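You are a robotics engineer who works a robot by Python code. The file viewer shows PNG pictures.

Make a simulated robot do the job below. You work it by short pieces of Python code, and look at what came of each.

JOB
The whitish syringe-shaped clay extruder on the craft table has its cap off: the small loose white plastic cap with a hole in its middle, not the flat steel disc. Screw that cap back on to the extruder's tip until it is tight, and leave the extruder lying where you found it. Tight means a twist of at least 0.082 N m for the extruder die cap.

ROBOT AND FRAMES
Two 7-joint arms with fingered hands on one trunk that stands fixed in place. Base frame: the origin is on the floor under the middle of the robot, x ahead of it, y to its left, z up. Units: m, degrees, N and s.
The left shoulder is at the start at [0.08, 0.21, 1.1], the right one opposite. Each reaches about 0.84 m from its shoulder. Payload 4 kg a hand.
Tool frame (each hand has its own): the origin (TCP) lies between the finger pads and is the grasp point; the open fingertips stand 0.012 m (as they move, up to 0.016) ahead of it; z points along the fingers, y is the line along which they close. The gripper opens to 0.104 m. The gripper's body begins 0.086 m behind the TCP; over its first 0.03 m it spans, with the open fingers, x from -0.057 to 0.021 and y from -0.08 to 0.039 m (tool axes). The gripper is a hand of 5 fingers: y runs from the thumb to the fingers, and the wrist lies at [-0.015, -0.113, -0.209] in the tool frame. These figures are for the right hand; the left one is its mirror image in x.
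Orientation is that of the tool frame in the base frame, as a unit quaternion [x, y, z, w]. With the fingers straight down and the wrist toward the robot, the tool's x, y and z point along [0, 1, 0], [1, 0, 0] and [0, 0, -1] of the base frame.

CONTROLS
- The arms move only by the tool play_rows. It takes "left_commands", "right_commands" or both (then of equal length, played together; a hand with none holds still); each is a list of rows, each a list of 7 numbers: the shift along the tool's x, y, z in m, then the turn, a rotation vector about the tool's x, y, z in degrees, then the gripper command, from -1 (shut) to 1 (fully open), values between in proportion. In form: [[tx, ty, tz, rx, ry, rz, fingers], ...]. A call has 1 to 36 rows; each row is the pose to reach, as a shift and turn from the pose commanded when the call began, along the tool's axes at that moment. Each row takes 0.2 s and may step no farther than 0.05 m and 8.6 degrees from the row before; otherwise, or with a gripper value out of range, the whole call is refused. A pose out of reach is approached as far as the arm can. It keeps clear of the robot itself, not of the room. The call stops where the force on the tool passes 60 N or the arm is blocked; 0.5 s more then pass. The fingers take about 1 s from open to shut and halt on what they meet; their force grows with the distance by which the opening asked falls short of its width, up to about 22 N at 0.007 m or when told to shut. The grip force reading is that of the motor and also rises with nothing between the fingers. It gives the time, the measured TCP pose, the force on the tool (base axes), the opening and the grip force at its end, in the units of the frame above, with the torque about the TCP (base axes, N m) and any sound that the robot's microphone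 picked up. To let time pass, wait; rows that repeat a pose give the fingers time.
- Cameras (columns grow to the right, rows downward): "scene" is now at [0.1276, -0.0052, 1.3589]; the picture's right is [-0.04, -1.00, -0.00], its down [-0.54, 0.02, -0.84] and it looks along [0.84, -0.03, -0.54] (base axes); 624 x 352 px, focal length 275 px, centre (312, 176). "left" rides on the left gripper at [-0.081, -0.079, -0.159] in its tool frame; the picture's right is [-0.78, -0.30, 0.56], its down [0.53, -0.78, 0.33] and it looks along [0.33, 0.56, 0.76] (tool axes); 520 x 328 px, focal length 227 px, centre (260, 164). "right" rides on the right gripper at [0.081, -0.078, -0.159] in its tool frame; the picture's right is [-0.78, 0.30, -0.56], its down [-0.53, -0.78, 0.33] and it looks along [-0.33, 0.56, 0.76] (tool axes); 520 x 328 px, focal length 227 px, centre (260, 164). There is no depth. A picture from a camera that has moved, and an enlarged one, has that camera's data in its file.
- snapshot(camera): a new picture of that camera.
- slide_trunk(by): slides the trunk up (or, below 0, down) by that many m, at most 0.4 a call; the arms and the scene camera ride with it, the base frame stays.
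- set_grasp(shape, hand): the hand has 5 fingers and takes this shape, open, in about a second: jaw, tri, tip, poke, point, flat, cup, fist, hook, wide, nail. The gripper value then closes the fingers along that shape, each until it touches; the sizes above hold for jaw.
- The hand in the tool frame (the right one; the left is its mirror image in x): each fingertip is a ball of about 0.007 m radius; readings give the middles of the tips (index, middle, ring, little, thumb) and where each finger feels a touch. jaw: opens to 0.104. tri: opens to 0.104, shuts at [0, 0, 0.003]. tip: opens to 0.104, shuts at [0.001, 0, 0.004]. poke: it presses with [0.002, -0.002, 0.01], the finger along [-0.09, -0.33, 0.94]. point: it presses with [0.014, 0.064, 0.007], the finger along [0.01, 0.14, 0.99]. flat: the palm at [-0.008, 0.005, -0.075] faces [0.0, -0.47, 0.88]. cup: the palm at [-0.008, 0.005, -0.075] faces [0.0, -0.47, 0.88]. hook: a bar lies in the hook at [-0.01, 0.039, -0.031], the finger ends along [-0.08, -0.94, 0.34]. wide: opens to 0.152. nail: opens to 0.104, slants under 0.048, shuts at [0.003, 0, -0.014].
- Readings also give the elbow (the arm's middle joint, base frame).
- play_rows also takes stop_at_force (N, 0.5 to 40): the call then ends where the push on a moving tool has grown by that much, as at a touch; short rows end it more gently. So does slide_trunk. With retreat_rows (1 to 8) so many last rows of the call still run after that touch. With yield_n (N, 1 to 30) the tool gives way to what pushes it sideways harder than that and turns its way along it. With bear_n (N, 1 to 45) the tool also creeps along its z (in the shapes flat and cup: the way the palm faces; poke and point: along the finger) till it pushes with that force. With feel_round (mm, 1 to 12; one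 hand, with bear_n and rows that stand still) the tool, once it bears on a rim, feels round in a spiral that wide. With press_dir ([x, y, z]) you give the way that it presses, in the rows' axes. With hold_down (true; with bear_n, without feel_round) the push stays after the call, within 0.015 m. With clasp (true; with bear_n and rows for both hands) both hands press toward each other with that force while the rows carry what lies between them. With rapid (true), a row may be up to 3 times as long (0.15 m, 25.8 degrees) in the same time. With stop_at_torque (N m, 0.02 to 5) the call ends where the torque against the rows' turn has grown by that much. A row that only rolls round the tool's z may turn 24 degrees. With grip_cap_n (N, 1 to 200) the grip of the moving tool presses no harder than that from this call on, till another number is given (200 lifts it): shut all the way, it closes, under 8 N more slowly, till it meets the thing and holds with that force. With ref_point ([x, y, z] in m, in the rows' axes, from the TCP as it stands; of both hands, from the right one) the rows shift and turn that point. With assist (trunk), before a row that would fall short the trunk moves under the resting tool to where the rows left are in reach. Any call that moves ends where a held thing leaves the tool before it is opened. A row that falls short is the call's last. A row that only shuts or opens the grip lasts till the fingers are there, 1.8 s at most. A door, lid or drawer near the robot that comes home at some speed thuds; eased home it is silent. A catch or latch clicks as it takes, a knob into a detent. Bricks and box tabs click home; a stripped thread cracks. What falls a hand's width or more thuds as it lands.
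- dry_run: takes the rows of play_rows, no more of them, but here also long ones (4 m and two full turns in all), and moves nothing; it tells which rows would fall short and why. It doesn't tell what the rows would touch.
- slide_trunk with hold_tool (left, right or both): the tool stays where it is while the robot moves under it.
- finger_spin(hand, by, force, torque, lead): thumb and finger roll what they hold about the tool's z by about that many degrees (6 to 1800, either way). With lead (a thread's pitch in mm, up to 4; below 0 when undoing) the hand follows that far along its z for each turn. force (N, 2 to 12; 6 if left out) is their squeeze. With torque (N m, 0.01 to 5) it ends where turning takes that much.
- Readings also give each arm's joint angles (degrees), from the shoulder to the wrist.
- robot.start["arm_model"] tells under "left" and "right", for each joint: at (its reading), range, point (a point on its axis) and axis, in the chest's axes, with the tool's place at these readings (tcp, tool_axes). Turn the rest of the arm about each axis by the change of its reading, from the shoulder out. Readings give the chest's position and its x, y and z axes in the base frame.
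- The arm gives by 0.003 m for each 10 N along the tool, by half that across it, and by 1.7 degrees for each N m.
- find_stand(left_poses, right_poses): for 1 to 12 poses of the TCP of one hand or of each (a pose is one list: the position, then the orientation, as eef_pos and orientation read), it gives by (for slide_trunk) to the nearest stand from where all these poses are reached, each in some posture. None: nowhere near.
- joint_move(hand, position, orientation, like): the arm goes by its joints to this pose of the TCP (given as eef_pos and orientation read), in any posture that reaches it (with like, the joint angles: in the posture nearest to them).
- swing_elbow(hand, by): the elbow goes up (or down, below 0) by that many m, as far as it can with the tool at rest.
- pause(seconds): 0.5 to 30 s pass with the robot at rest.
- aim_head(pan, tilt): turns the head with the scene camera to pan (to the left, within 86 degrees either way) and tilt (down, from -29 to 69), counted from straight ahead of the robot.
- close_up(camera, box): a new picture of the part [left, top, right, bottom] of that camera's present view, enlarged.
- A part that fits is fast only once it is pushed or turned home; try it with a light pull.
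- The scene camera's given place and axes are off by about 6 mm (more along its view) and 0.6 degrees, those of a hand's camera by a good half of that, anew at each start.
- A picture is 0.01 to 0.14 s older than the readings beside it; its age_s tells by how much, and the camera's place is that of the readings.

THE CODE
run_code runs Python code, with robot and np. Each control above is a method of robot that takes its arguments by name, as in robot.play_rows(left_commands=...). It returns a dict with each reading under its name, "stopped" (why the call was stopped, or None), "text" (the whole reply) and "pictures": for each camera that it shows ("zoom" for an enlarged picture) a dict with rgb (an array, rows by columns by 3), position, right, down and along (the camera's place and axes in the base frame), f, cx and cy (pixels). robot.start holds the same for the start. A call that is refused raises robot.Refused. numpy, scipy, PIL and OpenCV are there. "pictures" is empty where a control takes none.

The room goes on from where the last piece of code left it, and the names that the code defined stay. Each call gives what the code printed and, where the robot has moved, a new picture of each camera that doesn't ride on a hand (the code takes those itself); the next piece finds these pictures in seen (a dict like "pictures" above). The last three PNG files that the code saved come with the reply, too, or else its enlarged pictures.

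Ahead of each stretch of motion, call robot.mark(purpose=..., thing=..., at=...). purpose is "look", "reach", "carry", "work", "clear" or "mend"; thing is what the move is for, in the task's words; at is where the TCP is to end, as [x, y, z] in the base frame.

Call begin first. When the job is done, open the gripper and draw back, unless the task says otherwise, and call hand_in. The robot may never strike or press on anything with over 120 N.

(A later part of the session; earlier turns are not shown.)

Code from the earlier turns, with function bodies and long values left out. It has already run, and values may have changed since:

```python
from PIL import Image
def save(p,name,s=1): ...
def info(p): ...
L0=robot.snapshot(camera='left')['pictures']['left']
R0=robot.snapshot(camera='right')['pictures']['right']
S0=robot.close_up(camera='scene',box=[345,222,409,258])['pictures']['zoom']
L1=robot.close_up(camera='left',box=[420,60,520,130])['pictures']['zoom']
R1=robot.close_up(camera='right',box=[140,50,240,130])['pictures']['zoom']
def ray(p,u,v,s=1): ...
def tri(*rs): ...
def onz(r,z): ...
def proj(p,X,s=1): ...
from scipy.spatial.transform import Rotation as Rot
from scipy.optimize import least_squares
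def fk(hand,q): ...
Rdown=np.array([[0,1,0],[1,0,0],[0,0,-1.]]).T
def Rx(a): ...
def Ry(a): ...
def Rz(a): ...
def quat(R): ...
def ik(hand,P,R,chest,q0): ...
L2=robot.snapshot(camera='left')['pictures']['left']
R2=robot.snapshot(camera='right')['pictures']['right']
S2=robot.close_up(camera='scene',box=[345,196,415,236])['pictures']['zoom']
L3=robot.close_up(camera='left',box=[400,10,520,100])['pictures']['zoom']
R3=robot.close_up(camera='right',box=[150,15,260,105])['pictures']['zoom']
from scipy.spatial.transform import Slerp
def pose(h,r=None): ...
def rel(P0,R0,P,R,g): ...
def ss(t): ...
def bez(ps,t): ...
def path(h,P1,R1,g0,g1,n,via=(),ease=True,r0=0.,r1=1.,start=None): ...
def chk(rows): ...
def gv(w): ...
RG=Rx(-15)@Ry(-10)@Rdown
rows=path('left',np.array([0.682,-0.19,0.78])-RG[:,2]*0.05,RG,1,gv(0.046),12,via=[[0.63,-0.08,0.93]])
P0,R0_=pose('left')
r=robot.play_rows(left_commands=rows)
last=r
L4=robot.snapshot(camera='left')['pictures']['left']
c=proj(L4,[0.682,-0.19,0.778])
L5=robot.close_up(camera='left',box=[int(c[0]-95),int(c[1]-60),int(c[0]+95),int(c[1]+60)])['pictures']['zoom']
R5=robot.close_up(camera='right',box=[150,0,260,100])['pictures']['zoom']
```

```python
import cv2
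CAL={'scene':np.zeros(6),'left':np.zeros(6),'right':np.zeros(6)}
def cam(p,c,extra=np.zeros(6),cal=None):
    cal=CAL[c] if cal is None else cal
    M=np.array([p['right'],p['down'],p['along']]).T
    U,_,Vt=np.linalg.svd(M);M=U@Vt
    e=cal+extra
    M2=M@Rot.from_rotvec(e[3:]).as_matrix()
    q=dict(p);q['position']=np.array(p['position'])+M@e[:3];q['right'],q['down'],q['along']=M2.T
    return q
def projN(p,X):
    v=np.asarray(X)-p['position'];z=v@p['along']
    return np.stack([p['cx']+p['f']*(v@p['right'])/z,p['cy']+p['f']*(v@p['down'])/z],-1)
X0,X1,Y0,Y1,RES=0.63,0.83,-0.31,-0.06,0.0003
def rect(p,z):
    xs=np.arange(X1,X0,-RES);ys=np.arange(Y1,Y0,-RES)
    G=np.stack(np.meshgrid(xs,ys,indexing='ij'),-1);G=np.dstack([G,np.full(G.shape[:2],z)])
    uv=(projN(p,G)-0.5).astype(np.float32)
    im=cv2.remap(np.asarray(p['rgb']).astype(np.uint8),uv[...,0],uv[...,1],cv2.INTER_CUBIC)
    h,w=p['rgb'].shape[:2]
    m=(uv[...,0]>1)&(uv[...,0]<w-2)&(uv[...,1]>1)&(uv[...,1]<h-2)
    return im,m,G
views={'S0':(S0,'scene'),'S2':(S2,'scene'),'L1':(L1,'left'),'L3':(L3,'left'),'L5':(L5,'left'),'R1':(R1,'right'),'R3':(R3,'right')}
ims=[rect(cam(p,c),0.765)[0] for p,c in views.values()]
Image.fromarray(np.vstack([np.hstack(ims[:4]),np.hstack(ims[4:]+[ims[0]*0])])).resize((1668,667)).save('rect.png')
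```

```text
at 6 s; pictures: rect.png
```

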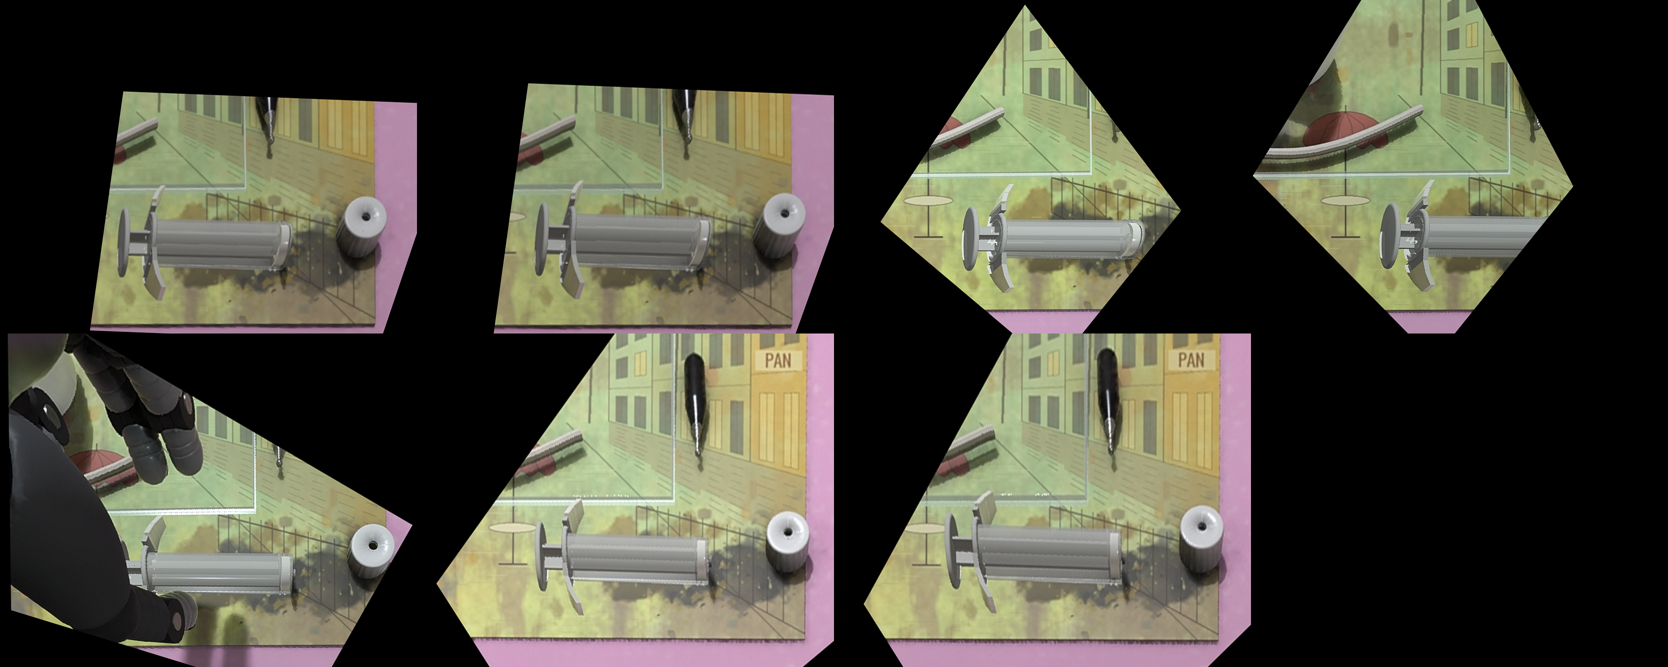

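```python
def gray(im):
    g=cv2.cvtColor(im,cv2.COLOR_RGB2GRAY).astype(np.float32)
    return cv2.GaussianBlur(g,(0,0),1.2)-cv2.GaussianBlur(g,(0,0),8)
def match(pa,pb,z,H=18,S=40,thr=0.7,step=18):
    ia,ma,G=rect(pa,z);ib,mb,_=rect(pb,z);ga,gb=gray(ia),gray(ib);A=[];B=[]
    for i in range(H,ga.shape[0]-H,step):
        for j in range(H,ga.shape[1]-H,step):
            if not ma[i-H:i+H+1,j-H:j+H+1].all():continue
            T=ga[i-H:i+H+1,j-H:j+H+1]
            gy,gx=np.gradient(T);ev=np.linalg.eigvalsh([[np.mean(gx*gx),np.mean(gx*gy)],[np.mean(gx*gy),np.mean(gy*gy)]])
            if ev[0]<0.15*ev[1] or ev[0]<0.15:continue
            i0=max(0,i-H-S);j0=max(0,j-H-S);W=gb[i0:i+H+S+1,j0:j+H+S+1]
            c=cv2.matchTemplate(W,T,cv2.TM_CCOEFF_NORMED);k=np.unravel_index(c.argmax(),c.shape)
            if c[k]<thr or min(k)==0 or k[0]==c.shape[0]-1 or k[1]==c.shape[1]-1:continue
            di=(c[k[0]-1,k[1]]-c[k[0]+1,k[1]])/(2*(c[k[0]-1,k[1]]-2*c[k]+c[k[0]+1,k[1]]))
            dj=(c[k[0],k[1]-1]-c[k[0],k[1]+1])/(2*(c[k[0],k[1]-1]-2*c[k]+c[k[0],k[1]+1]))
            bi,bj=i0+k[0]+H+di,j0+k[1]+H+dj
            if not mb[int(bi)-H:int(bi)+H+1,int(bj)-H:int(bj)+H+1].all():continue
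            A.append([X1-i*RES,Y1-j*RES]);B.append([X1-bi*RES,Y1-bj*RES])
    if len(A)<8:return None
    A=np.array(A);B=np.array(B)
    Hm,inl=cv2.estimateAffine2D(A*1000,B*1000,method=cv2.RANSAC,ransacReprojThreshold=0.35);inl=inl.ravel()>0
    z1=np.full((inl.sum(),1),z)
    return projN(pa,np.hstack([A[inl],z1])),projN(pb,np.hstack([B[inl],z1]))
# wider views for the present stand
Rw=robot.close_up(camera='right',box=[110,0,290,110])['pictures']['zoom']
Lw=robot.close_up(camera='left',box=[240,90,420,240])['pictures']['zoom']
views['Lw']=(Lw,'left');views['Rw']=(Rw,'right')
grp={'S0':'s0','S2':'s2','L1':'l0','L3':'l2','L5':'l4','Lw':'l4','R1':'r0','R3':'r2','Rw':'r4'}
M={}
for b in views:
    if b=='R1':continue
    m=match(cam(*views['R1']),cam(*views[b]),0.765)
    if m is not None:M[('R1',b)]=m
    print(b,None if m is None else len(m[0]))
def planeN(p,uv,z):
    d=p['along']+np.outer((uv[:,0]-p['cx'])/p['f'],p['right'])+np.outer((uv[:,1]-p['cy'])/p['f'],p['down'])
    return p['position']+d*((z-p['position'][2])/d[:,2])[:,None]
PL,RL=pose('left');ft=np.array(last['left_fingertips'])
views['R5']=(R5,'right');grp['R5']='r4'
known=[('L5',PL+RL@ft[0],(388,110)),('L5',PL+RL@ft[1],(308,160)),('R5',PL+RL@ft[0],(575,135)),('R5',PL+RL@ft[1],(515,105))]
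for v,X,uv in known:print(v,proj(views[v][0],X,2),uv)
print(proj(L5,PL+RL@ft[4],2),proj(R5,PL+RL@ft[4],2))
EX={}
def solve(useknown=True):
    gs=sorted(set(grp.values()));cs=['scene','left','right']
    def unpack(x):
        cal={c:x[1+6*i:7+6*i]*1e-3 for i,c in enumerate(cs)}
        ex={g:x[19+6*i:25+6*i]*1e-3 for i,g in enumerate(gs)}
        return x[0]*1e-3+0.765,cal,ex
    def f(x):
        z,cal,ex=unpack(x);C={v:cam(p,c,ex[grp[v]],cal[c]) for v,(p,c) in views.items()};out=[]
        for (a,b),(ua,ub) in M.items():
            d=planeN(C[a],ua,z)-planeN(C[b],ub,z);out.append(d[:,:2].ravel()/0.0002*min(1,np.sqrt(25/len(ua))))
        if useknown:
            for v,X,uv in known:
                o,d=ray(C[v],*uv,2);out.append(np.cross(X-o,d)/0.001)
        out.append(cal['scene']/np.array([.004,.004,.007,.007,.007,.007]))
        for c in cs[1:]:out.append(cal[c]/np.array([.0025,.0025,.004,.004,.004,.004]))
        for g in gs:out.append(ex[g]/np.array([.0005]*3+[.001]*3))
        return np.concatenate(out)
    s=least_squares(f,np.zeros(19+6*len(gs)),loss='soft_l1')
    cov=np.linalg.inv(s.jac.T@s.jac)
    z,cal,ex=unpack(s.x);print('z',z,'+-',np.sqrt(cov[0,0]),'cost',s.cost,len(s.fun))
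    for i,c in enumerate(cs):print(c,cal[c]*1000,np.sqrt(np.diag(cov))[1+6*i:7+6*i].round(1))
    return z,cal,ex
solve(False);ZT,CAL,EX=solve(True)
```

```text
S0 111
S2 26
L1 143
L3 120
L5 169
R3 403
Lw 282
Rw 367
L5 [372.4669  94.4657] (388, 110)
L5 [294.0216 150.0769] (308, 160)
R5 [569.186  138.7278] (575, 135)
R5 [504.6549 105.4551] (515, 105)
[441.7939 453.2897] [430.4218 259.6018]
z 0.7615087618282241 +- 2.8677098497203466 cost 43.875561006771036 3308
scene [-0.3891 -2.4152  3.8229  1.572   4.5149 -2.0343] [2.5 2.6 2.8 2.7 3.2 2.2]
left [-0.4859 -0.8019  1.6057 -2.1541 -1.0174  4.8314] [1.8 1.8 2.7 1.8 1.5 2.1]
right [ 0.8045  2.4074  0.9127  0.0705 -3.9158 -6.2049] [1.8 2.3 2.2 1.6 1.7 2.1]
z 0.7631369733301752 +- 1.7375760862613696 cost 45.448707216941585 3320
scene [-1.0676 -4.0124  4.6444  1.9041  4.1407 -1.7457] [2.3 2.2 2.4 2.7 3.1 2.1]
left [-2.2192 -1.9237  1.6618 -2.1787 -1.3354  5.0992] [0.8 0.8 2.1 1.7 1.4 2. ]
right [ 0.9647  0.226   0.552   0.2619 -3.9578 -5.9757] [1.2 1.1 1.7 1.5 1.6 2. ]
at 6 s; pictures: 030_zoom.png, 031_zoom.png
```

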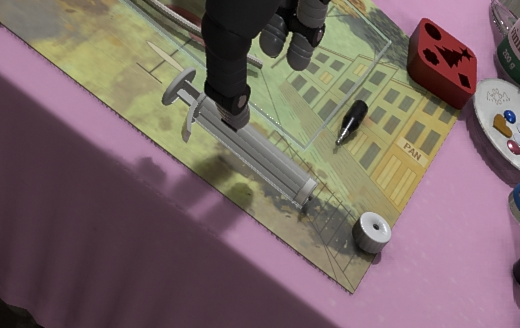

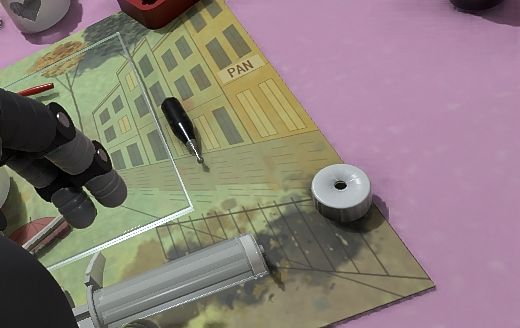

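```python
def C(v): p,c=views[v];return cam(p,c,EX[grp[v]])
pts={
'caphole':[('S0',1026,312),('R1',760,448),('L5',957,90),('S2',1046,275),('R3',776,462)],
'nearwing':[('S0',279,572),('L1',602,557),('R1',285,262),('L3',793,515),('S2',322,500)],
'thumb':[('S0',84,418),('L1',328,524),('R1',269,136),('L3',520,503)],
}
for k,v in pts.items(): print(k,*tri(*[ray(C(p),u,w,2) for p,u,w in v]))
# barrel silhouette points
sil={'L5':[(400,335),(600,256),(680,226),(500,407),(600,369),(720,326)],
     'S2':[(300,296),(500,296),(700,294),(330,433),(500,434),(700,433)],
     'L1':[(450,389),(650,273),(800,185),(540,474),(700,384),(880,281)],
     'R1':[(400,186),(550,302),(330,230),(530,376)]}
def f(x):
    a=np.array([x[0],-0.16,x[1]]);b=np.array([x[2],-0.235,x[3]]);u=(b-a)/np.linalg.norm(b-a);out=[]
    for v,ps in sil.items():
        for uv in ps:
            o,d=ray(C(v),*uv,2);n=np.cross(u,d);n/=np.linalg.norm(n);out.append(abs((o-a)@n)-x[4])
    return np.array(out)*1000
s=least_squares(f,[0.683,0.777,0.683,0.775,0.011]);print(s.x,s.fun.round(1))
from PIL import ImageDraw
def circle(c,n,r,N=48):
    n=np.array(n,float);n/=np.linalg.norm(n);a=np.cross(n,[1,0.3,0.1]);a/=np.linalg.norm(a);b=np.cross(n,a)
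    t=np.linspace(0,2*np.pi,N);return c+r*(np.outer(np.cos(t),a)+np.outer(np.sin(t),b))
def overlay(p,curves,name,s=2):
    im=Image.fromarray(np.asarray(p['rgb']).astype(np.uint8));im=im.resize((im.width*s,im.height*s),Image.LANCZOS);d=ImageDraw.Draw(im)
    for i,cv in enumerate(curves):
        for u,v in projN(p,cv)*s: d.ellipse([u-1,v-1,u+1,v+1],fill=['red','lime','blue','yellow','cyan','magenta'][i%6])
    im.save(name)
x=s.x;A=np.array([x[0],-0.16,x[1]]);B=np.array([x[2],-0.235,x[3]]);U=(B-A)/np.linalg.norm(B-A)
for uv in [(756,260)]:
    print(tri(ray(C('L5'),*uv,2),(A,U)))
print(tri(ray(C('L5'),345,400,2),(A,U)),tri(ray(C('L5'),350,258,2),(A+[0.03,0,0.003],U)))
capT=tri(*[ray(C(p),u,w,2) for p,u,w in pts['caphole']])[0]
cv=[circle(B,U,x[4]),circle(A,U,x[4]),circle(capT,[0,0,1],0.0135),circle(np.r_[capT[:2],ZT],[0,0,1],0.0135)]
overlay(C('L5'),cv,'o1.png');overlay(C('S2'),cv,'o2.png');overlay(C('R3'),cv,'o3.png')
```

```text
caphole [ 0.6988 -0.2786  0.7764] [0.0002, 0.0001, 0.0003, 0.0, 0.0002]
nearwing [ 0.6538 -0.1575  0.7756] [0.0003, 0.0004, 0.0004, 0.0001, 0.0003]
thumb [ 0.6835 -0.1347  0.776 ] [0.0002, 0.0, 0.0001, 0.0001]
[0.6833 0.7758 0.6844 0.773  0.01  ] [ 0.3  0.3  0.  -1.2 -1.1 -0.6  0.1 -0.   0.1  0.4  0.7  0.8 -0.2 -0.5
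 -0.6  0.5  0.7  0.7  0.3  0.2 -0.1 -0.8]
(array([ 0.684 , -0.2323,  0.7729]), [0.0004, 0.0004])
(array([ 0.6843, -0.1498,  0.7768]), [0.0013, 0.0013]) (array([ 0.7137, -0.1577,  0.7792]), [0.0005, 0.0005])
at 6 s; pictures: o1.png, o2.png, o3.png
```

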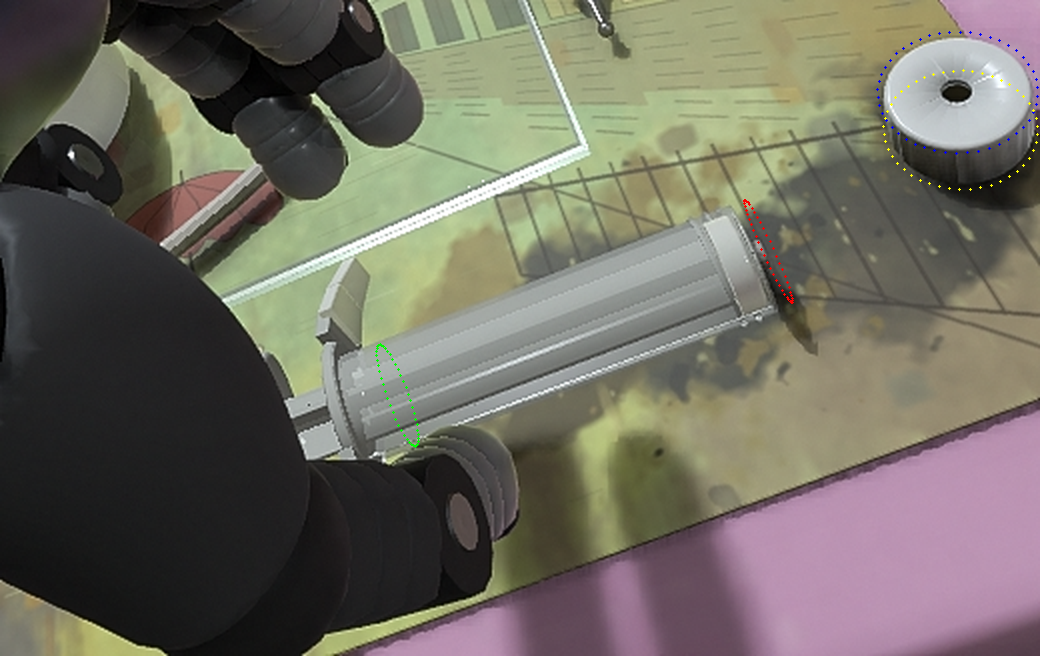

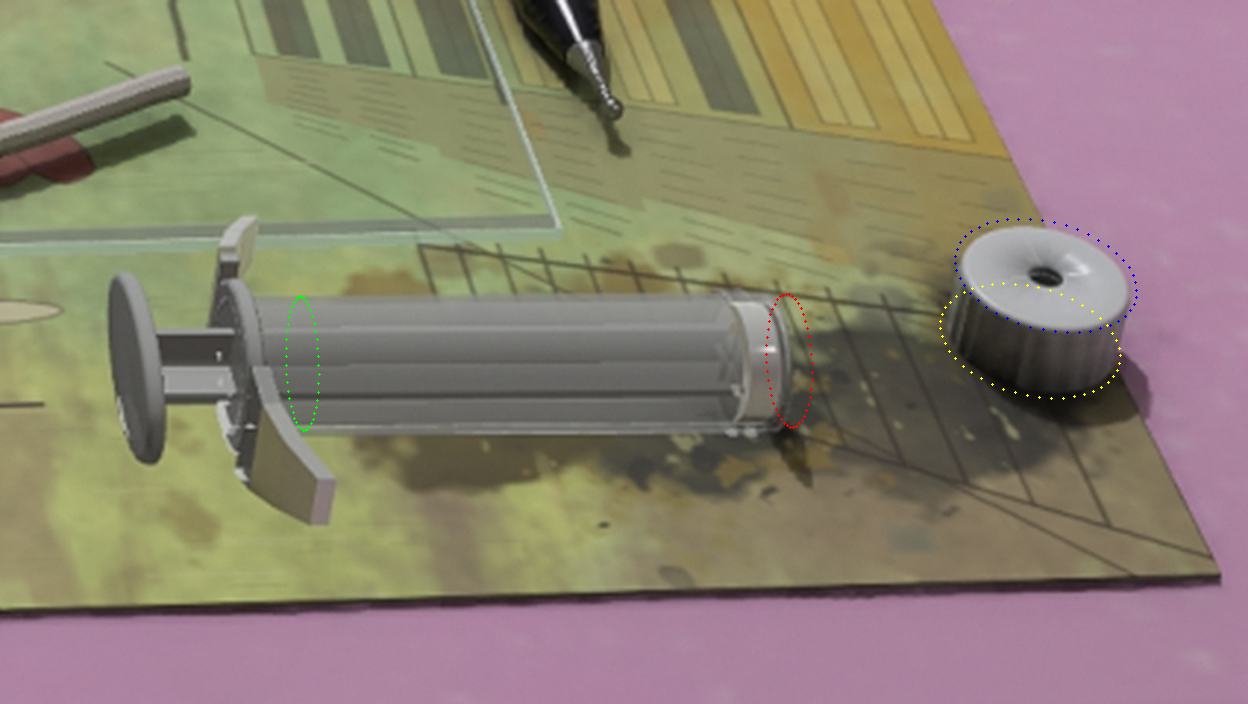

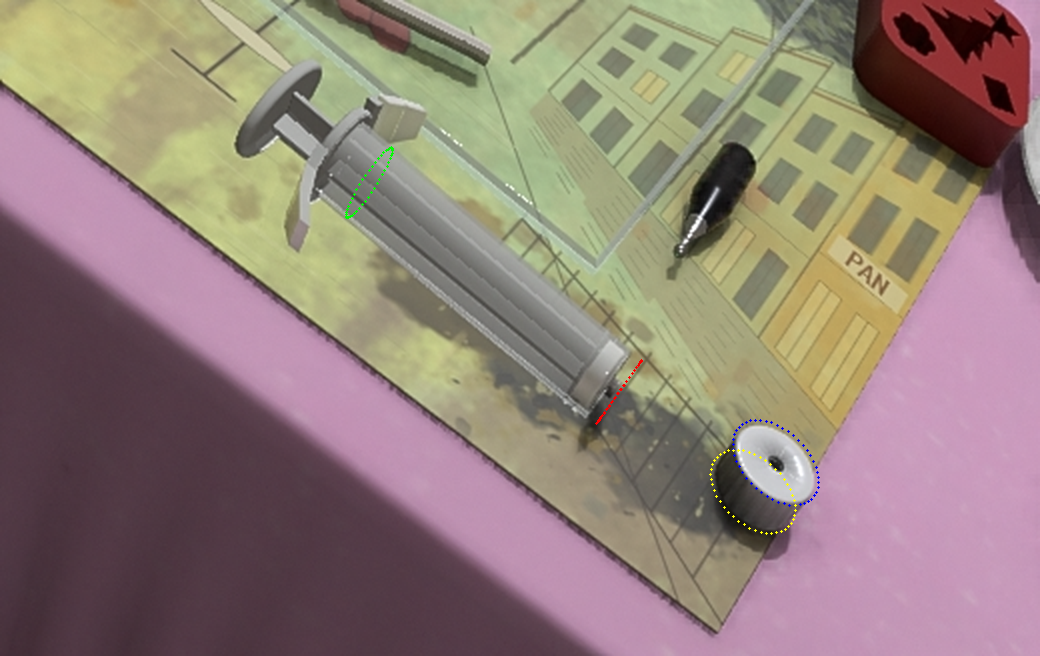

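```python
PG=np.array([0.683,-0.1835,0.7785])
robot.mark(purpose='reach',thing='clay extruder',at=PG.tolist())
rows=path('left',PG,RG,gv(0.046),gv(0.035),6,ease=False)
r=robot.play_rows(left_commands=rows,stop_at_force=4);last=r;print(r['text'])
L6=robot.close_up(camera='left',box=[200,140,370,250])['pictures']['zoom'];save(L6,'a.png',2)
R6=robot.close_up(camera='right',box=[150,0,260,100])['pictures']['zoom'];save(R6,'b.png',2)
```

```text
t: 9.6
left_eef_pos: [0.6809, -0.1828, 0.78]
left_orientation: [0.69, 0.707, -0.033, 0.152]
left_ft_force: [0.4, -0.3, -0.2]
left_torque: [0.02, -0.02, -0.02]
left_gripper_width: 0.0362
left_grasp_force: 0.1
left_shape: tri
left_fingertips: [[-0.0093, 0.0255, 0.0045], [0.0093, 0.025, 0.0048], [0.025, -0.0068, -0.0551], [0.036, -0.008, -0.0622], [0.0003, -0.0253, 0.0029]]
left_joint angles: [-37.8, 68.0, 5.9, 35.5, -23.7, -57.8, 44.0]
left_elbow: [0.2913, 0.0441, 0.8702]
right_eef_pos: [0.4006, -0.3317, 0.9322]
right_orientation: [0.707, 0.707, 0.0, -0.001]
right_ft_force: [1.2, -0.1, 0.2]
right_torque: [-0.03, 0.01, 0.02]
right_gripper_width: 0.104
right_grasp_force: 0.0
right_shape: tip
right_fingertips: [[-0.0002, 0.0579, 0.0017], [-0.0089, -0.0031, -0.0466], [-0.0258, -0.0068, -0.0551], [-0.0357, -0.0077, -0.062], [0.0006, -0.0597, 0.0018]]
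right_joint angles: [67.5, 72.0, -34.8, 116.3, 70.1, -115.4, 24.5]
right_elbow: [0.1775, -0.4733, 0.8934]
left joints allow a turn about the tool's z of: [70.0, -30.0]
trunk travel left (down, up): [-0.375, 0.465]
chest position: [0.0033, -0.002, 1.0015]
chest axes: [[1.0, 0.0, -0.0026], [0.0, 1.0, 0.0018], [0.0026, -0.0018, 1.0]]
head pan, tilt: [-2.2, 32.7]
at 10 s; pictures: scene, a.png, b.png
```

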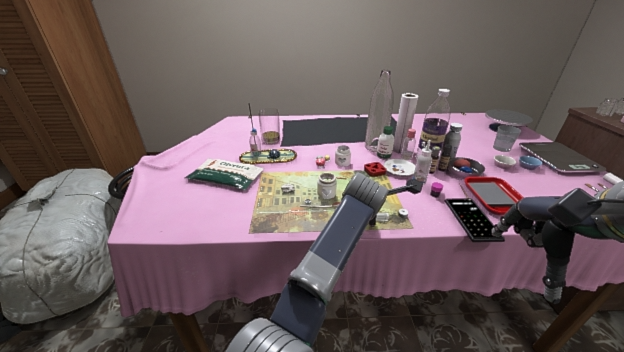

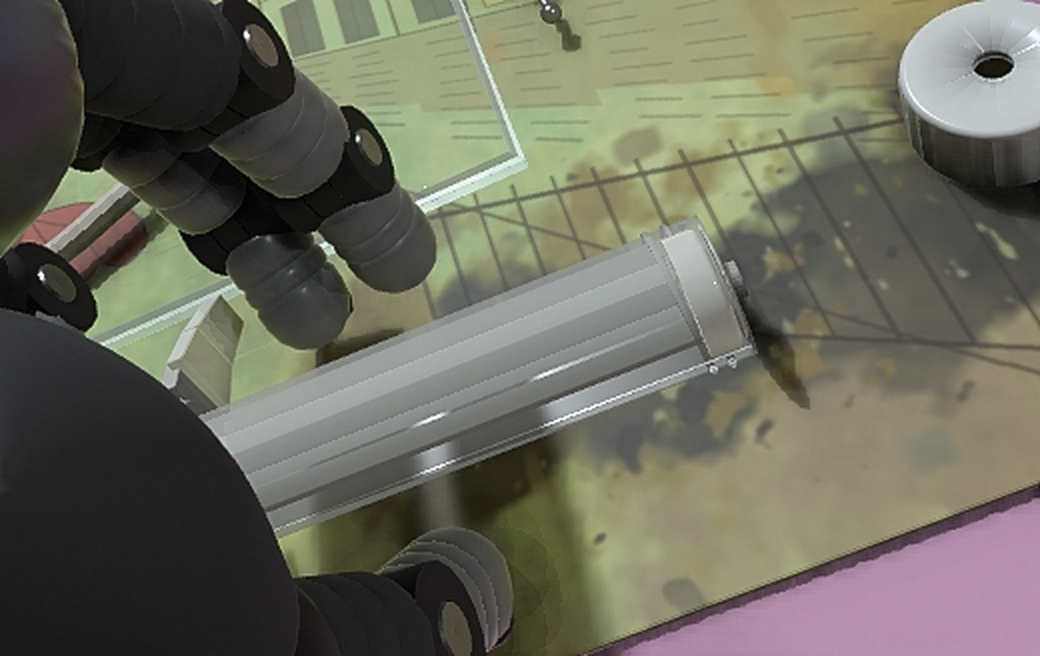

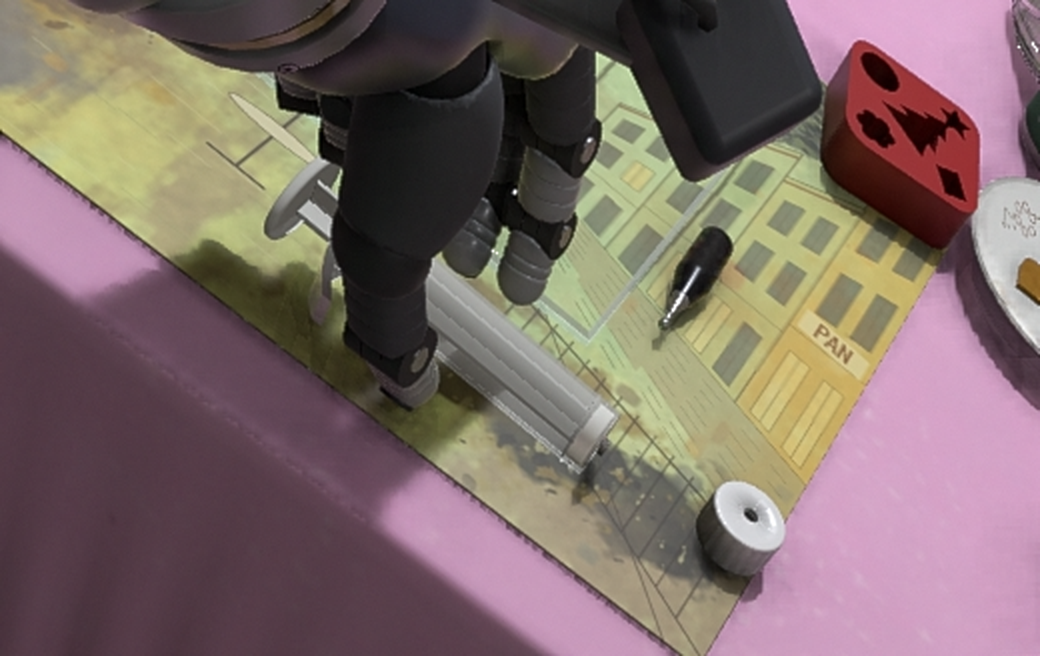

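```python
rows=path('left',np.array([0.6830,-0.1833,0.7783]),RG,gv(0.034),gv(0.028),2,ease=False)
rows+= [rows[-1][:6]+[gv(0.018)],rows[-1][:6]+[-1],rows[-1][:6]+[-1]]
r=robot.play_rows(left_commands=rows);last=r;print(r['text'])
L7=robot.close_up(camera='left',box=[200,140,370,250])['pictures']['zoom'];save(L7,'a.png',2)
R7=robot.close_up(camera='right',box=[150,0,260,100])['pictures']['zoom'];save(R7,'b.png',2)
PGm,RGm=pose('left')
```

```text
t: 11.7
left_eef_pos: [0.6841, -0.1822, 0.7779]
left_orientation: [0.692, 0.705, -0.03, 0.154]
left_ft_force: [-0.4, 0.0, 1.9]
left_mean force: [-0.46, 0.04, 1.3]
left_torque: [-0.04, 0.0, -0.01]
left_gripper_width: 0.0185
left_grasp_force: 21.9
left_shape: tri
left_fingertips: [[-0.0082, 0.0163, 0.0027], [0.008, 0.0158, 0.0027], [0.0259, -0.0062, -0.0624], [0.0355, -0.0068, -0.0676], [-0.0006, -0.0136, 0.0023]]
left_touch: [[-0.0076, 0.0101, 0.0035], [0.0081, 0.0116, 0.0039], -, -, [-0.0006, -0.0084, 0.0052]]
left_joint angles: [-37.7, 68.3, 5.7, 34.4, -24.0, -56.8, 44.4]
left_elbow: [0.2931, 0.0428, 0.8697]
right_eef_pos: [0.4004, -0.3316, 0.9323]
right_orientation: [0.707, 0.707, 0.0, -0.001]
right_ft_force: [-0.2, -0.3, 0.8]
right_mean force: [-0.36, 0.09, -0.05]
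right_torque: [0.0, -0.02, 0.05]
right_gripper_width: 0.104
right_grasp_force: 0.0
right_shape: tip
right_fingertips: [[-0.0002, 0.0579, 0.0017], [-0.0089, -0.0031, -0.0466], [-0.0258, -0.0068, -0.0551], [-0.0357, -0.0077, -0.062], [0.0006, -0.0597, 0.0018]]
right_joint angles: [67.5, 72.0, -34.8, 116.3, 70.0, -115.3, 24.5]
right_elbow: [0.1775, -0.4733, 0.8934]
left joints allow a turn about the tool's z of: [70.0, -20.0]
trunk travel left (down, up): [-0.375, 0.465]
chest position: [0.003, -0.0019, 1.0015]
chest axes: [[1.0, 0.0, -0.0023], [0.0, 1.0, 0.0017], [0.0023, -0.0017, 1.0]]
head pan, tilt: [-2.2, 32.7]
at 12 s; pictures: scene, a.png, b.png
```

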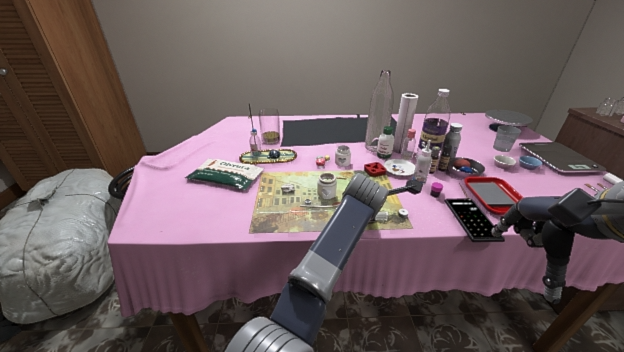

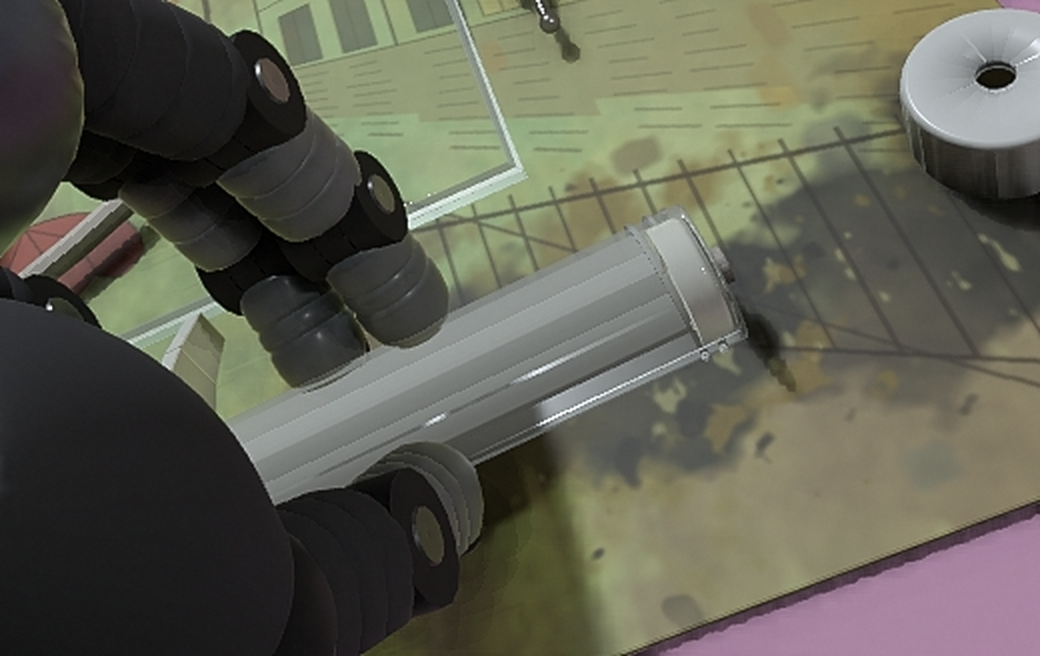

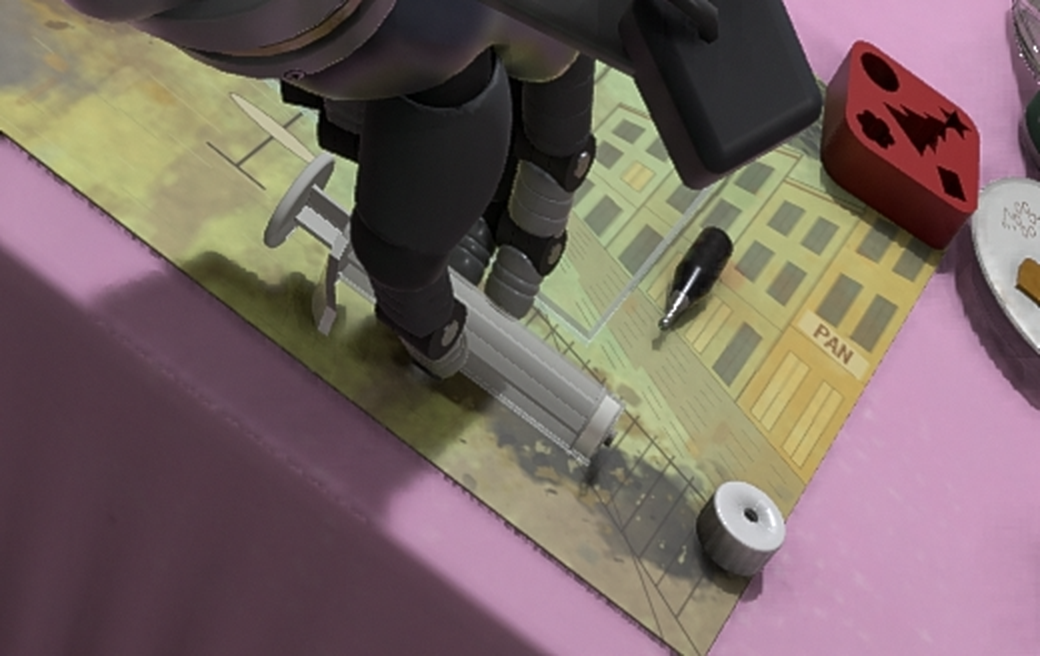

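```python
cL7=cam(L7,'left');cR7=cam(R7,'right',EX['r4'])
def fitaxis(obs,A0,U0,rad,freeR=False):
    U0=np.array(U0,float);U0/=np.linalg.norm(U0);e1=np.cross(U0,[1,0.01,0.02]);e1/=np.linalg.norm(e1);e2=np.cross(U0,e1)
    def un(x):
        u=U0+x[2]*e1+x[3]*e2;return A0+x[0]*e1+x[1]*e2,u/np.linalg.norm(u),rad+(x[4] if freeR else 0)
    def f(x):
        a,u,rr=un(x);out=[]
        for p,ps in obs:
            for uv in ps:
                o,d=ray(p,*uv,2);n=np.cross(u,d);n/=np.linalg.norm(n);out.append(abs((o-a)@n)-rr)
        return np.r_[np.array(out)*1000,x[2:4]*2,x[:2]*30,x[4]*10]
    s=least_squares(f,np.zeros(5));return (*un(s.x),s.fun.round(1))
a,u,rr,res=fitaxis([(cL7,[(240,411),(480,299),(620,235),(500,452),(690,366)]),(cR7,[(460,274),(595,386),(470,377),(565,449)])],np.array([0.684,-0.2,0.775]),[0,-1,0],0.0104,True)
print(a,u,rr,res)
tip=tri(ray(cL7,716,270,2),(a,u));print(tip)
tipT=RGm.T@(tip[0]-PGm);uT=RGm.T@u;print(tipT,uT)
def align(a,b):
    v=np.cross(a,b);return Rot.from_rotvec(v/np.linalg.norm(v)*np.arctan2(np.linalg.norm(v),a@b)).as_matrix()
RU0=align(u,np.array([0,0,1.]))@RGm
ch=np.array(last['chest position']);qL=np.array(last['left_joint angles']);qR=np.array(last['right_joint angles'])
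for yaw in [0,15,30]:
  for TP in [[0.68,-0.12,0.91],[0.68,-0.14,0.91]]:
    RU=Rz(yaw)@RU0;PU=np.array(TP)-RU@tipT
    q,e,er=ik('left',PU,RU,ch,qL);pp=fk('left',q)[2]
    print(yaw,RU[:,2],PU,q.round(0),round(e,1),'elbow',pp[3]+ch,'wrist',pp[5]+ch,'cam',PU+RU@[-0.081,-0.079,-0.159])
for yaw in [-30,0,15,30,45,60]:
    for P in [[0.699,-0.279,0.775],[0.68,-0.13,0.92]]:
        q,e,er=ik('right',np.array(P),Rz(yaw)@Rdown,ch,qR);print(yaw,P,q.round(0),round(e,1))
```

```text
[ 0.6856 -0.2     0.7745] [ 0.0791 -0.9953 -0.0556] 0.010164871056411682 [ 0.   0.2  0.2  0.2  0.2  0.1 -0.5  0.1 -0.4 -0.1 -0.2 -0.  -0.  -0. ]
(array([ 0.6882, -0.2316,  0.7728]), [0.0001, 0.0001])
[-0.0464  0.0012  0.0181] [-0.9467  0.0277  0.3209]
0 [ 0.2283 -0.9192  0.3209] [ 0.6796 -0.1177  0.8602] [-48.  55.  75.  51.  71. -48. -23.] 0.0 elbow [0.2283 0.0162 0.8252] wrist [0.5237 0.0417 0.7758] cam [0.5583 0.0333 0.8837]
0 [ 0.2283 -0.9192  0.3209] [ 0.6796 -0.1377  0.8602] [-49.  57.  77.  48.  71. -46. -27.] 0.0 elbow [0.2288 0.0098 0.833 ] wrist [0.5237 0.0217 0.7758] cam [0.5583 0.0133 0.8837]
15 [ 0.4584 -0.8288  0.3209] [ 0.6791 -0.1179  0.8602] [-32.  36.   9.  56.   5.  15.  89.] 0.0 elbow [0.2152 0.1207 0.748 ] wrist [ 0.4871 -0.0044  0.7758] cam [ 0.5228 -0.0034  0.8837]
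15 [ 0.4584 -0.8288  0.3209] [ 0.6791 -0.1379  0.8602] [-36.  38.  13.  52.   5.  16.  87.] 0.0 elbow [0.2165 0.1048 0.7549] wrist [ 0.4871 -0.0244  0.7758] cam [ 0.5228 -0.0234  0.8837]
30 [ 0.6573 -0.6819  0.3209] [ 0.6786 -0.1182  0.8602] [-55.  43.  44.  53.   8.  23.  62.] 0.0 elbow [0.1806 0.0427 0.7724] wrist [ 0.4638 -0.0583  0.7758] cam [ 0.498  -0.0481  0.8837]
30 [ 0.6573 -0.6819  0.3209] [ 0.6786 -0.1382  0.8602] [-55.  45.  44.  49.   8.  26.  60.] 0.0 elbow [0.1847 0.0334 0.7814] wrist [ 0.4638 -0.0783  0.7758] cam [ 0.498  -0.0681  0.8837]
-30 [0.699, -0.279, 0.775] [ 26.  73. -60.  55.  30. -79.  50.] 0.0
-30 [0.68, -0.13, 0.92] [  8.  91. -59.  51.  36. -97.  59.] 0.0
0 [0.699, -0.279, 0.775] [ 32.  71. -54.  55.  45. -69.  13.] 0.0
0 [0.68, -0.13, 0.92] [ 16.  88. -54.  57.  47. -87.  30.] 0.0
15 [0.699, -0.279, 0.775] [ 32.  71. -50.  50.  55. -69.  -9.] 0.0
15 [0.68, -0.13, 0.92] [ 18.  87. -51.  56.  54. -83.  13.] 0.0
30 [0.699, -0.279, 0.775] [ 29.  73. -46.  42.  63. -71. -31.] 0.0
30 [0.68, -0.13, 0.92] [ 18.  87. -47.  51.  61. -83.  -6.] 0.0
45 [0.699, -0.279, 0.775] [ 25.  77. -41.  28.  69. -76. -53.] 0.0
45 [0.68, -0.13, 0.92] [ 16.  88. -43.  42.  68. -85. -26.] 0.0
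60 [0.699, -0.279, 0.775] [ 17.  87. -35.   2.  71. -81. -80.] 1.2
60 [0.68, -0.13, 0.92] [ 12.  92. -39.  29.  72. -89. -47.] 0.0
at 12 s; pictures: none, as the robot has not moved
```

```python
S=cam(seen['scene'],'scene')
print('edge',onz(ray(S,330,238),0.762),'jar',onz(ray(S,328,195),0.766))
TP=np.array([0.68,-0.125,0.96]);RU=Rz(-3)@RU0;PU=TP-RU@tipT
N=20
rl=path('left',PU,RU,-1,-1,N,via=[PGm+[0,0,0.09]],r0=0.1)
RC=Rz(15)@Rdown;PC=np.array([capT[0],capT[1],0.82])
rr_=[[0,0,0,0,0,0,1]]*7+path('right',PC,RC,1,gv(0.044),N-7,via=[[0.64,-0.31,0.92]])
print(chk(rl),chk(rr_))
box=np.array([[x,y,z] for x in(-0.024,0.058) for y in(-0.068,0.05) for z in(-0.129,-0.02)]+[[0.015,-0.113,-0.209]])
for row in rl[::2]+[rl[-1]]:
    P=PGm+RGm@row[:3];R=RGm@Rot.from_rotvec(row[3:6],degrees=True).as_matrix()
    W=P+box@R.T;rear=P+R@(tipT-uT*0.098)
    print(P,W[:8,2].min().round(3),W[8],rear[2].round(3))
print(robot.dry_run(left_commands=rl,right_commands=rr_)['text'])
```

```text
edge [ 0.6226 -0.0705  0.762 ] jar [ 0.7956 -0.0809  0.766 ]
(np.float64(0.0092), np.float64(6.46)) (np.float64(0.0342), np.float64(1.44))
[ 0.6841 -0.1822  0.783 ] 0.775 [ 0.5362 -0.1189  0.9586] 0.783
[ 0.6841 -0.1815  0.7963] 0.788 [ 0.5361 -0.1166  0.9712] 0.796
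[ 0.6839 -0.1797  0.8125] 0.794 [ 0.5348 -0.0846  0.9718] 0.804
[ 0.6837 -0.1763  0.83  ] 0.799 [ 0.5335 -0.0503  0.9651] 0.812
[ 0.6833 -0.1708  0.8475] 0.805 [ 0.5324 -0.0178  0.9501] 0.82
[ 0.6827 -0.1634  0.8641] 0.812 [0.5318 0.0093 0.928 ] 0.829
[ 0.6821 -0.1544  0.8787] 0.82 [0.5316 0.0287 0.9016] 0.837
[ 0.6813 -0.1444  0.8911] 0.829 [0.5318 0.0401 0.8748] 0.845
[ 0.6806 -0.1346  0.9008] 0.822 [0.5322 0.0447 0.8509] 0.853
[ 0.68   -0.1261  0.9078] 0.815 [0.5326 0.0451 0.8325] 0.859
[ 0.6798 -0.1227  0.9102] 0.812 [0.5328 0.0445 0.8258] 0.862
every row is in reach
left fingertips at the last pose, as now bent (base frame): [[0.694, -0.121, 0.919], [0.696, -0.126, 0.904], [0.663, -0.074, 0.866], [0.663, -0.073, 0.854], [0.666, -0.128, 0.911]]
right fingertips at the last pose, as now bent (base frame): [[0.754, -0.263, 0.819], [0.697, -0.288, 0.868], [0.697, -0.304, 0.876], [0.699, -0.315, 0.883], [0.64, -0.294, 0.818]]
at 12 s; pictures: scene
```

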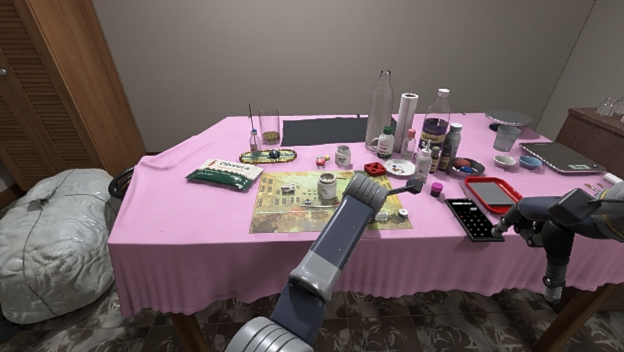

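```python
robot.mark(purpose='carry',thing='clay extruder',at=PU.tolist())
r=robot.play_rows(left_commands=rl);last=r;print(r['text'])
L8=robot.close_up(camera='left',box=[200,140,370,250])['pictures']['zoom'];save(L8,'a.png',2)
if r['stopped'] is None and r['left_gripper_width']>0.014:
    robot.mark(purpose='reach',thing='white plastic cap',at=[float(capT[0]),float(capT[1]),0.7735])
    r=robot.play_rows(right_commands=path('right',PC,RC,1,gv(0.044),13,via=[[0.64,-0.31,0.92]]));last=r;print(r['text'])
    R8=robot.snapshot(camera='right')['pictures']['right'];save(R8,'b.png',2)
    c=proj(R8,capT)
    R9=robot.close_up(camera='right',box=[int(c[0]-70),int(c[1]-55),int(c[0]+100),int(c[1]+55)])['pictures']['zoom'];save(R9,'c.png',2)
```

```text
t: 13.3
left_eef_pos: [0.6828, -0.1818, 0.808]
left_orientation: [0.68, 0.702, -0.073, 0.198]
left_ft_force: [0.0, -0.2, 0.0]
left_torque: [0.0, -0.04, 0.04]
left_gripper_width: 0.0
left_grasp_force: 0.0
left_shape: tri
left_fingertips: [[-0.0094, 0.0099, 0.0043], [0.009, 0.0059, 0.005], [0.0249, -0.0078, -0.057], [0.0365, -0.0077, -0.0622], [0.0, -0.0067, 0.003]]
left_joint angles: [-37.2, 66.6, 8.6, 42.0, -19.2, -57.8, 42.3]
left_elbow: [0.2901, 0.048, 0.8649]
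right_eef_pos: [0.4006, -0.332, 0.9321]
right_orientation: [0.707, 0.707, 0.0, -0.001]
right_ft_force: [0.5, -0.4, -0.2]
right_torque: [0.0, 0.03, 0.0]
right_gripper_width: 0.104
right_grasp_force: 0.0
right_shape: tip
right_fingertips: [[-0.0002, 0.0579, 0.0017], [-0.0089, -0.0031, -0.0466], [-0.0258, -0.0068, -0.0551], [-0.0357, -0.0077, -0.062], [0.0006, -0.0597, 0.0018]]
right_joint angles: [67.5, 72.0, -34.8, 116.3, 70.1, -115.4, 24.5]
right_elbow: [0.1775, -0.4733, 0.8934]
left joints allow a turn about the tool's z of: [80.0, -30.0]
trunk travel left (down, up): [-0.376, 0.464]
chest position: [0.0034, -0.0022, 1.0015]
chest axes: [[1.0, 0.0, -0.0026], [0.0, 1.0, 0.002], [0.0026, -0.002, 1.0]]
head pan, tilt: [-2.2, 32.7]
stopped in row 6 (left hand): the held thing left the tool; the commanded pose is now the measured one
at 13 s; pictures: scene, a.png
```

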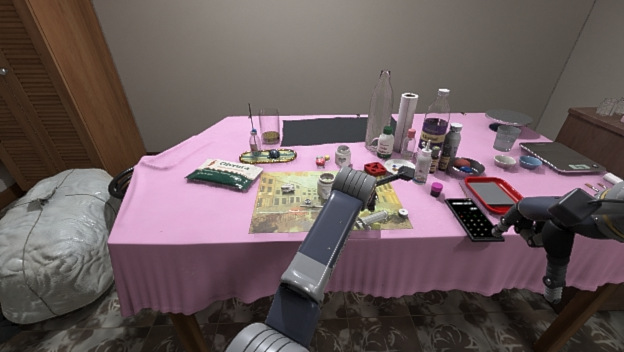

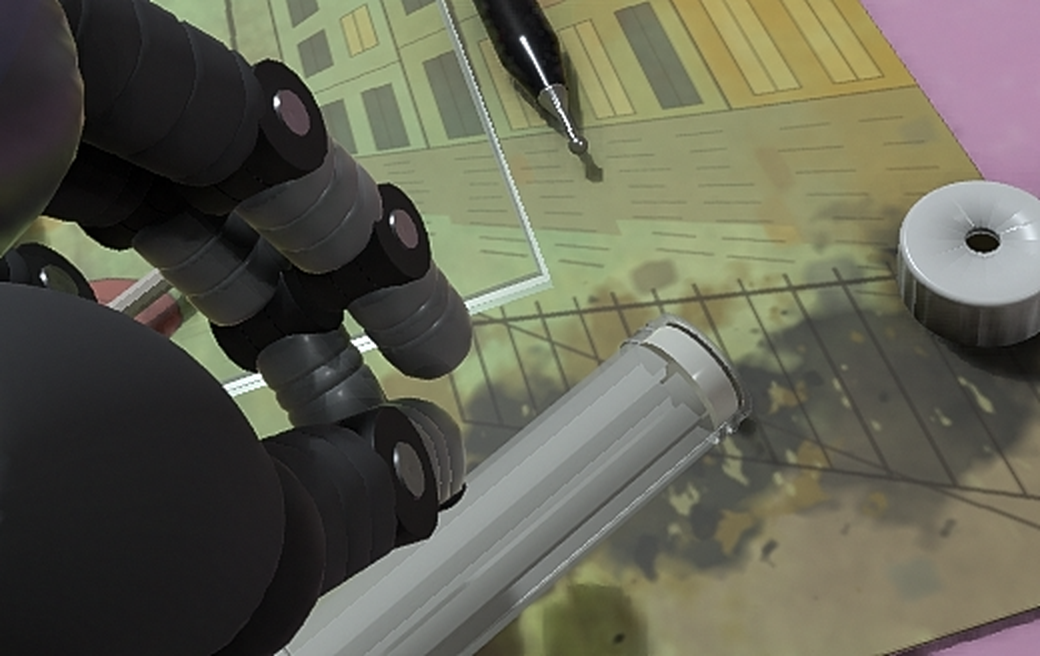

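```python
print(r.keys())
L8f=robot.snapshot(camera='left')['pictures']['left'];save(L8f,'a.png',2)
R8=robot.close_up(camera='right',box=[140,0,260,110])['pictures']['zoom'];save(R8,'b.png',2)
S8=robot.close_up(camera='scene',box=[345,196,415,236])['pictures']['zoom'];save(S8,'c.png',2)
```

```text
dict_keys(['stopped', 'text', 't', 'left_eef_pos', 'left_orientation', 'left_ft_force', 'left_torque', 'left_gripper_width', 'left_grasp_force', 'left_shape', 'left_fingertips', 'left_joint angles', 'left_elbow', 'right_eef_pos', 'right_orientation', 'right_ft_force', 'right_torque', 'right_gripper_width', 'right_grasp_force', 'right_shape', 'right_fingertips', 'right_joint angles', 'right_elbow', "left joints allow a turn about the tool's z of", 'trunk travel left (down, up)', 'chest position', 'chest axes', 'head pan, tilt', 'stopped in row 6 (left hand)', 'pictures'])
at 13 s; pictures: a.png, b.png, c.png
```

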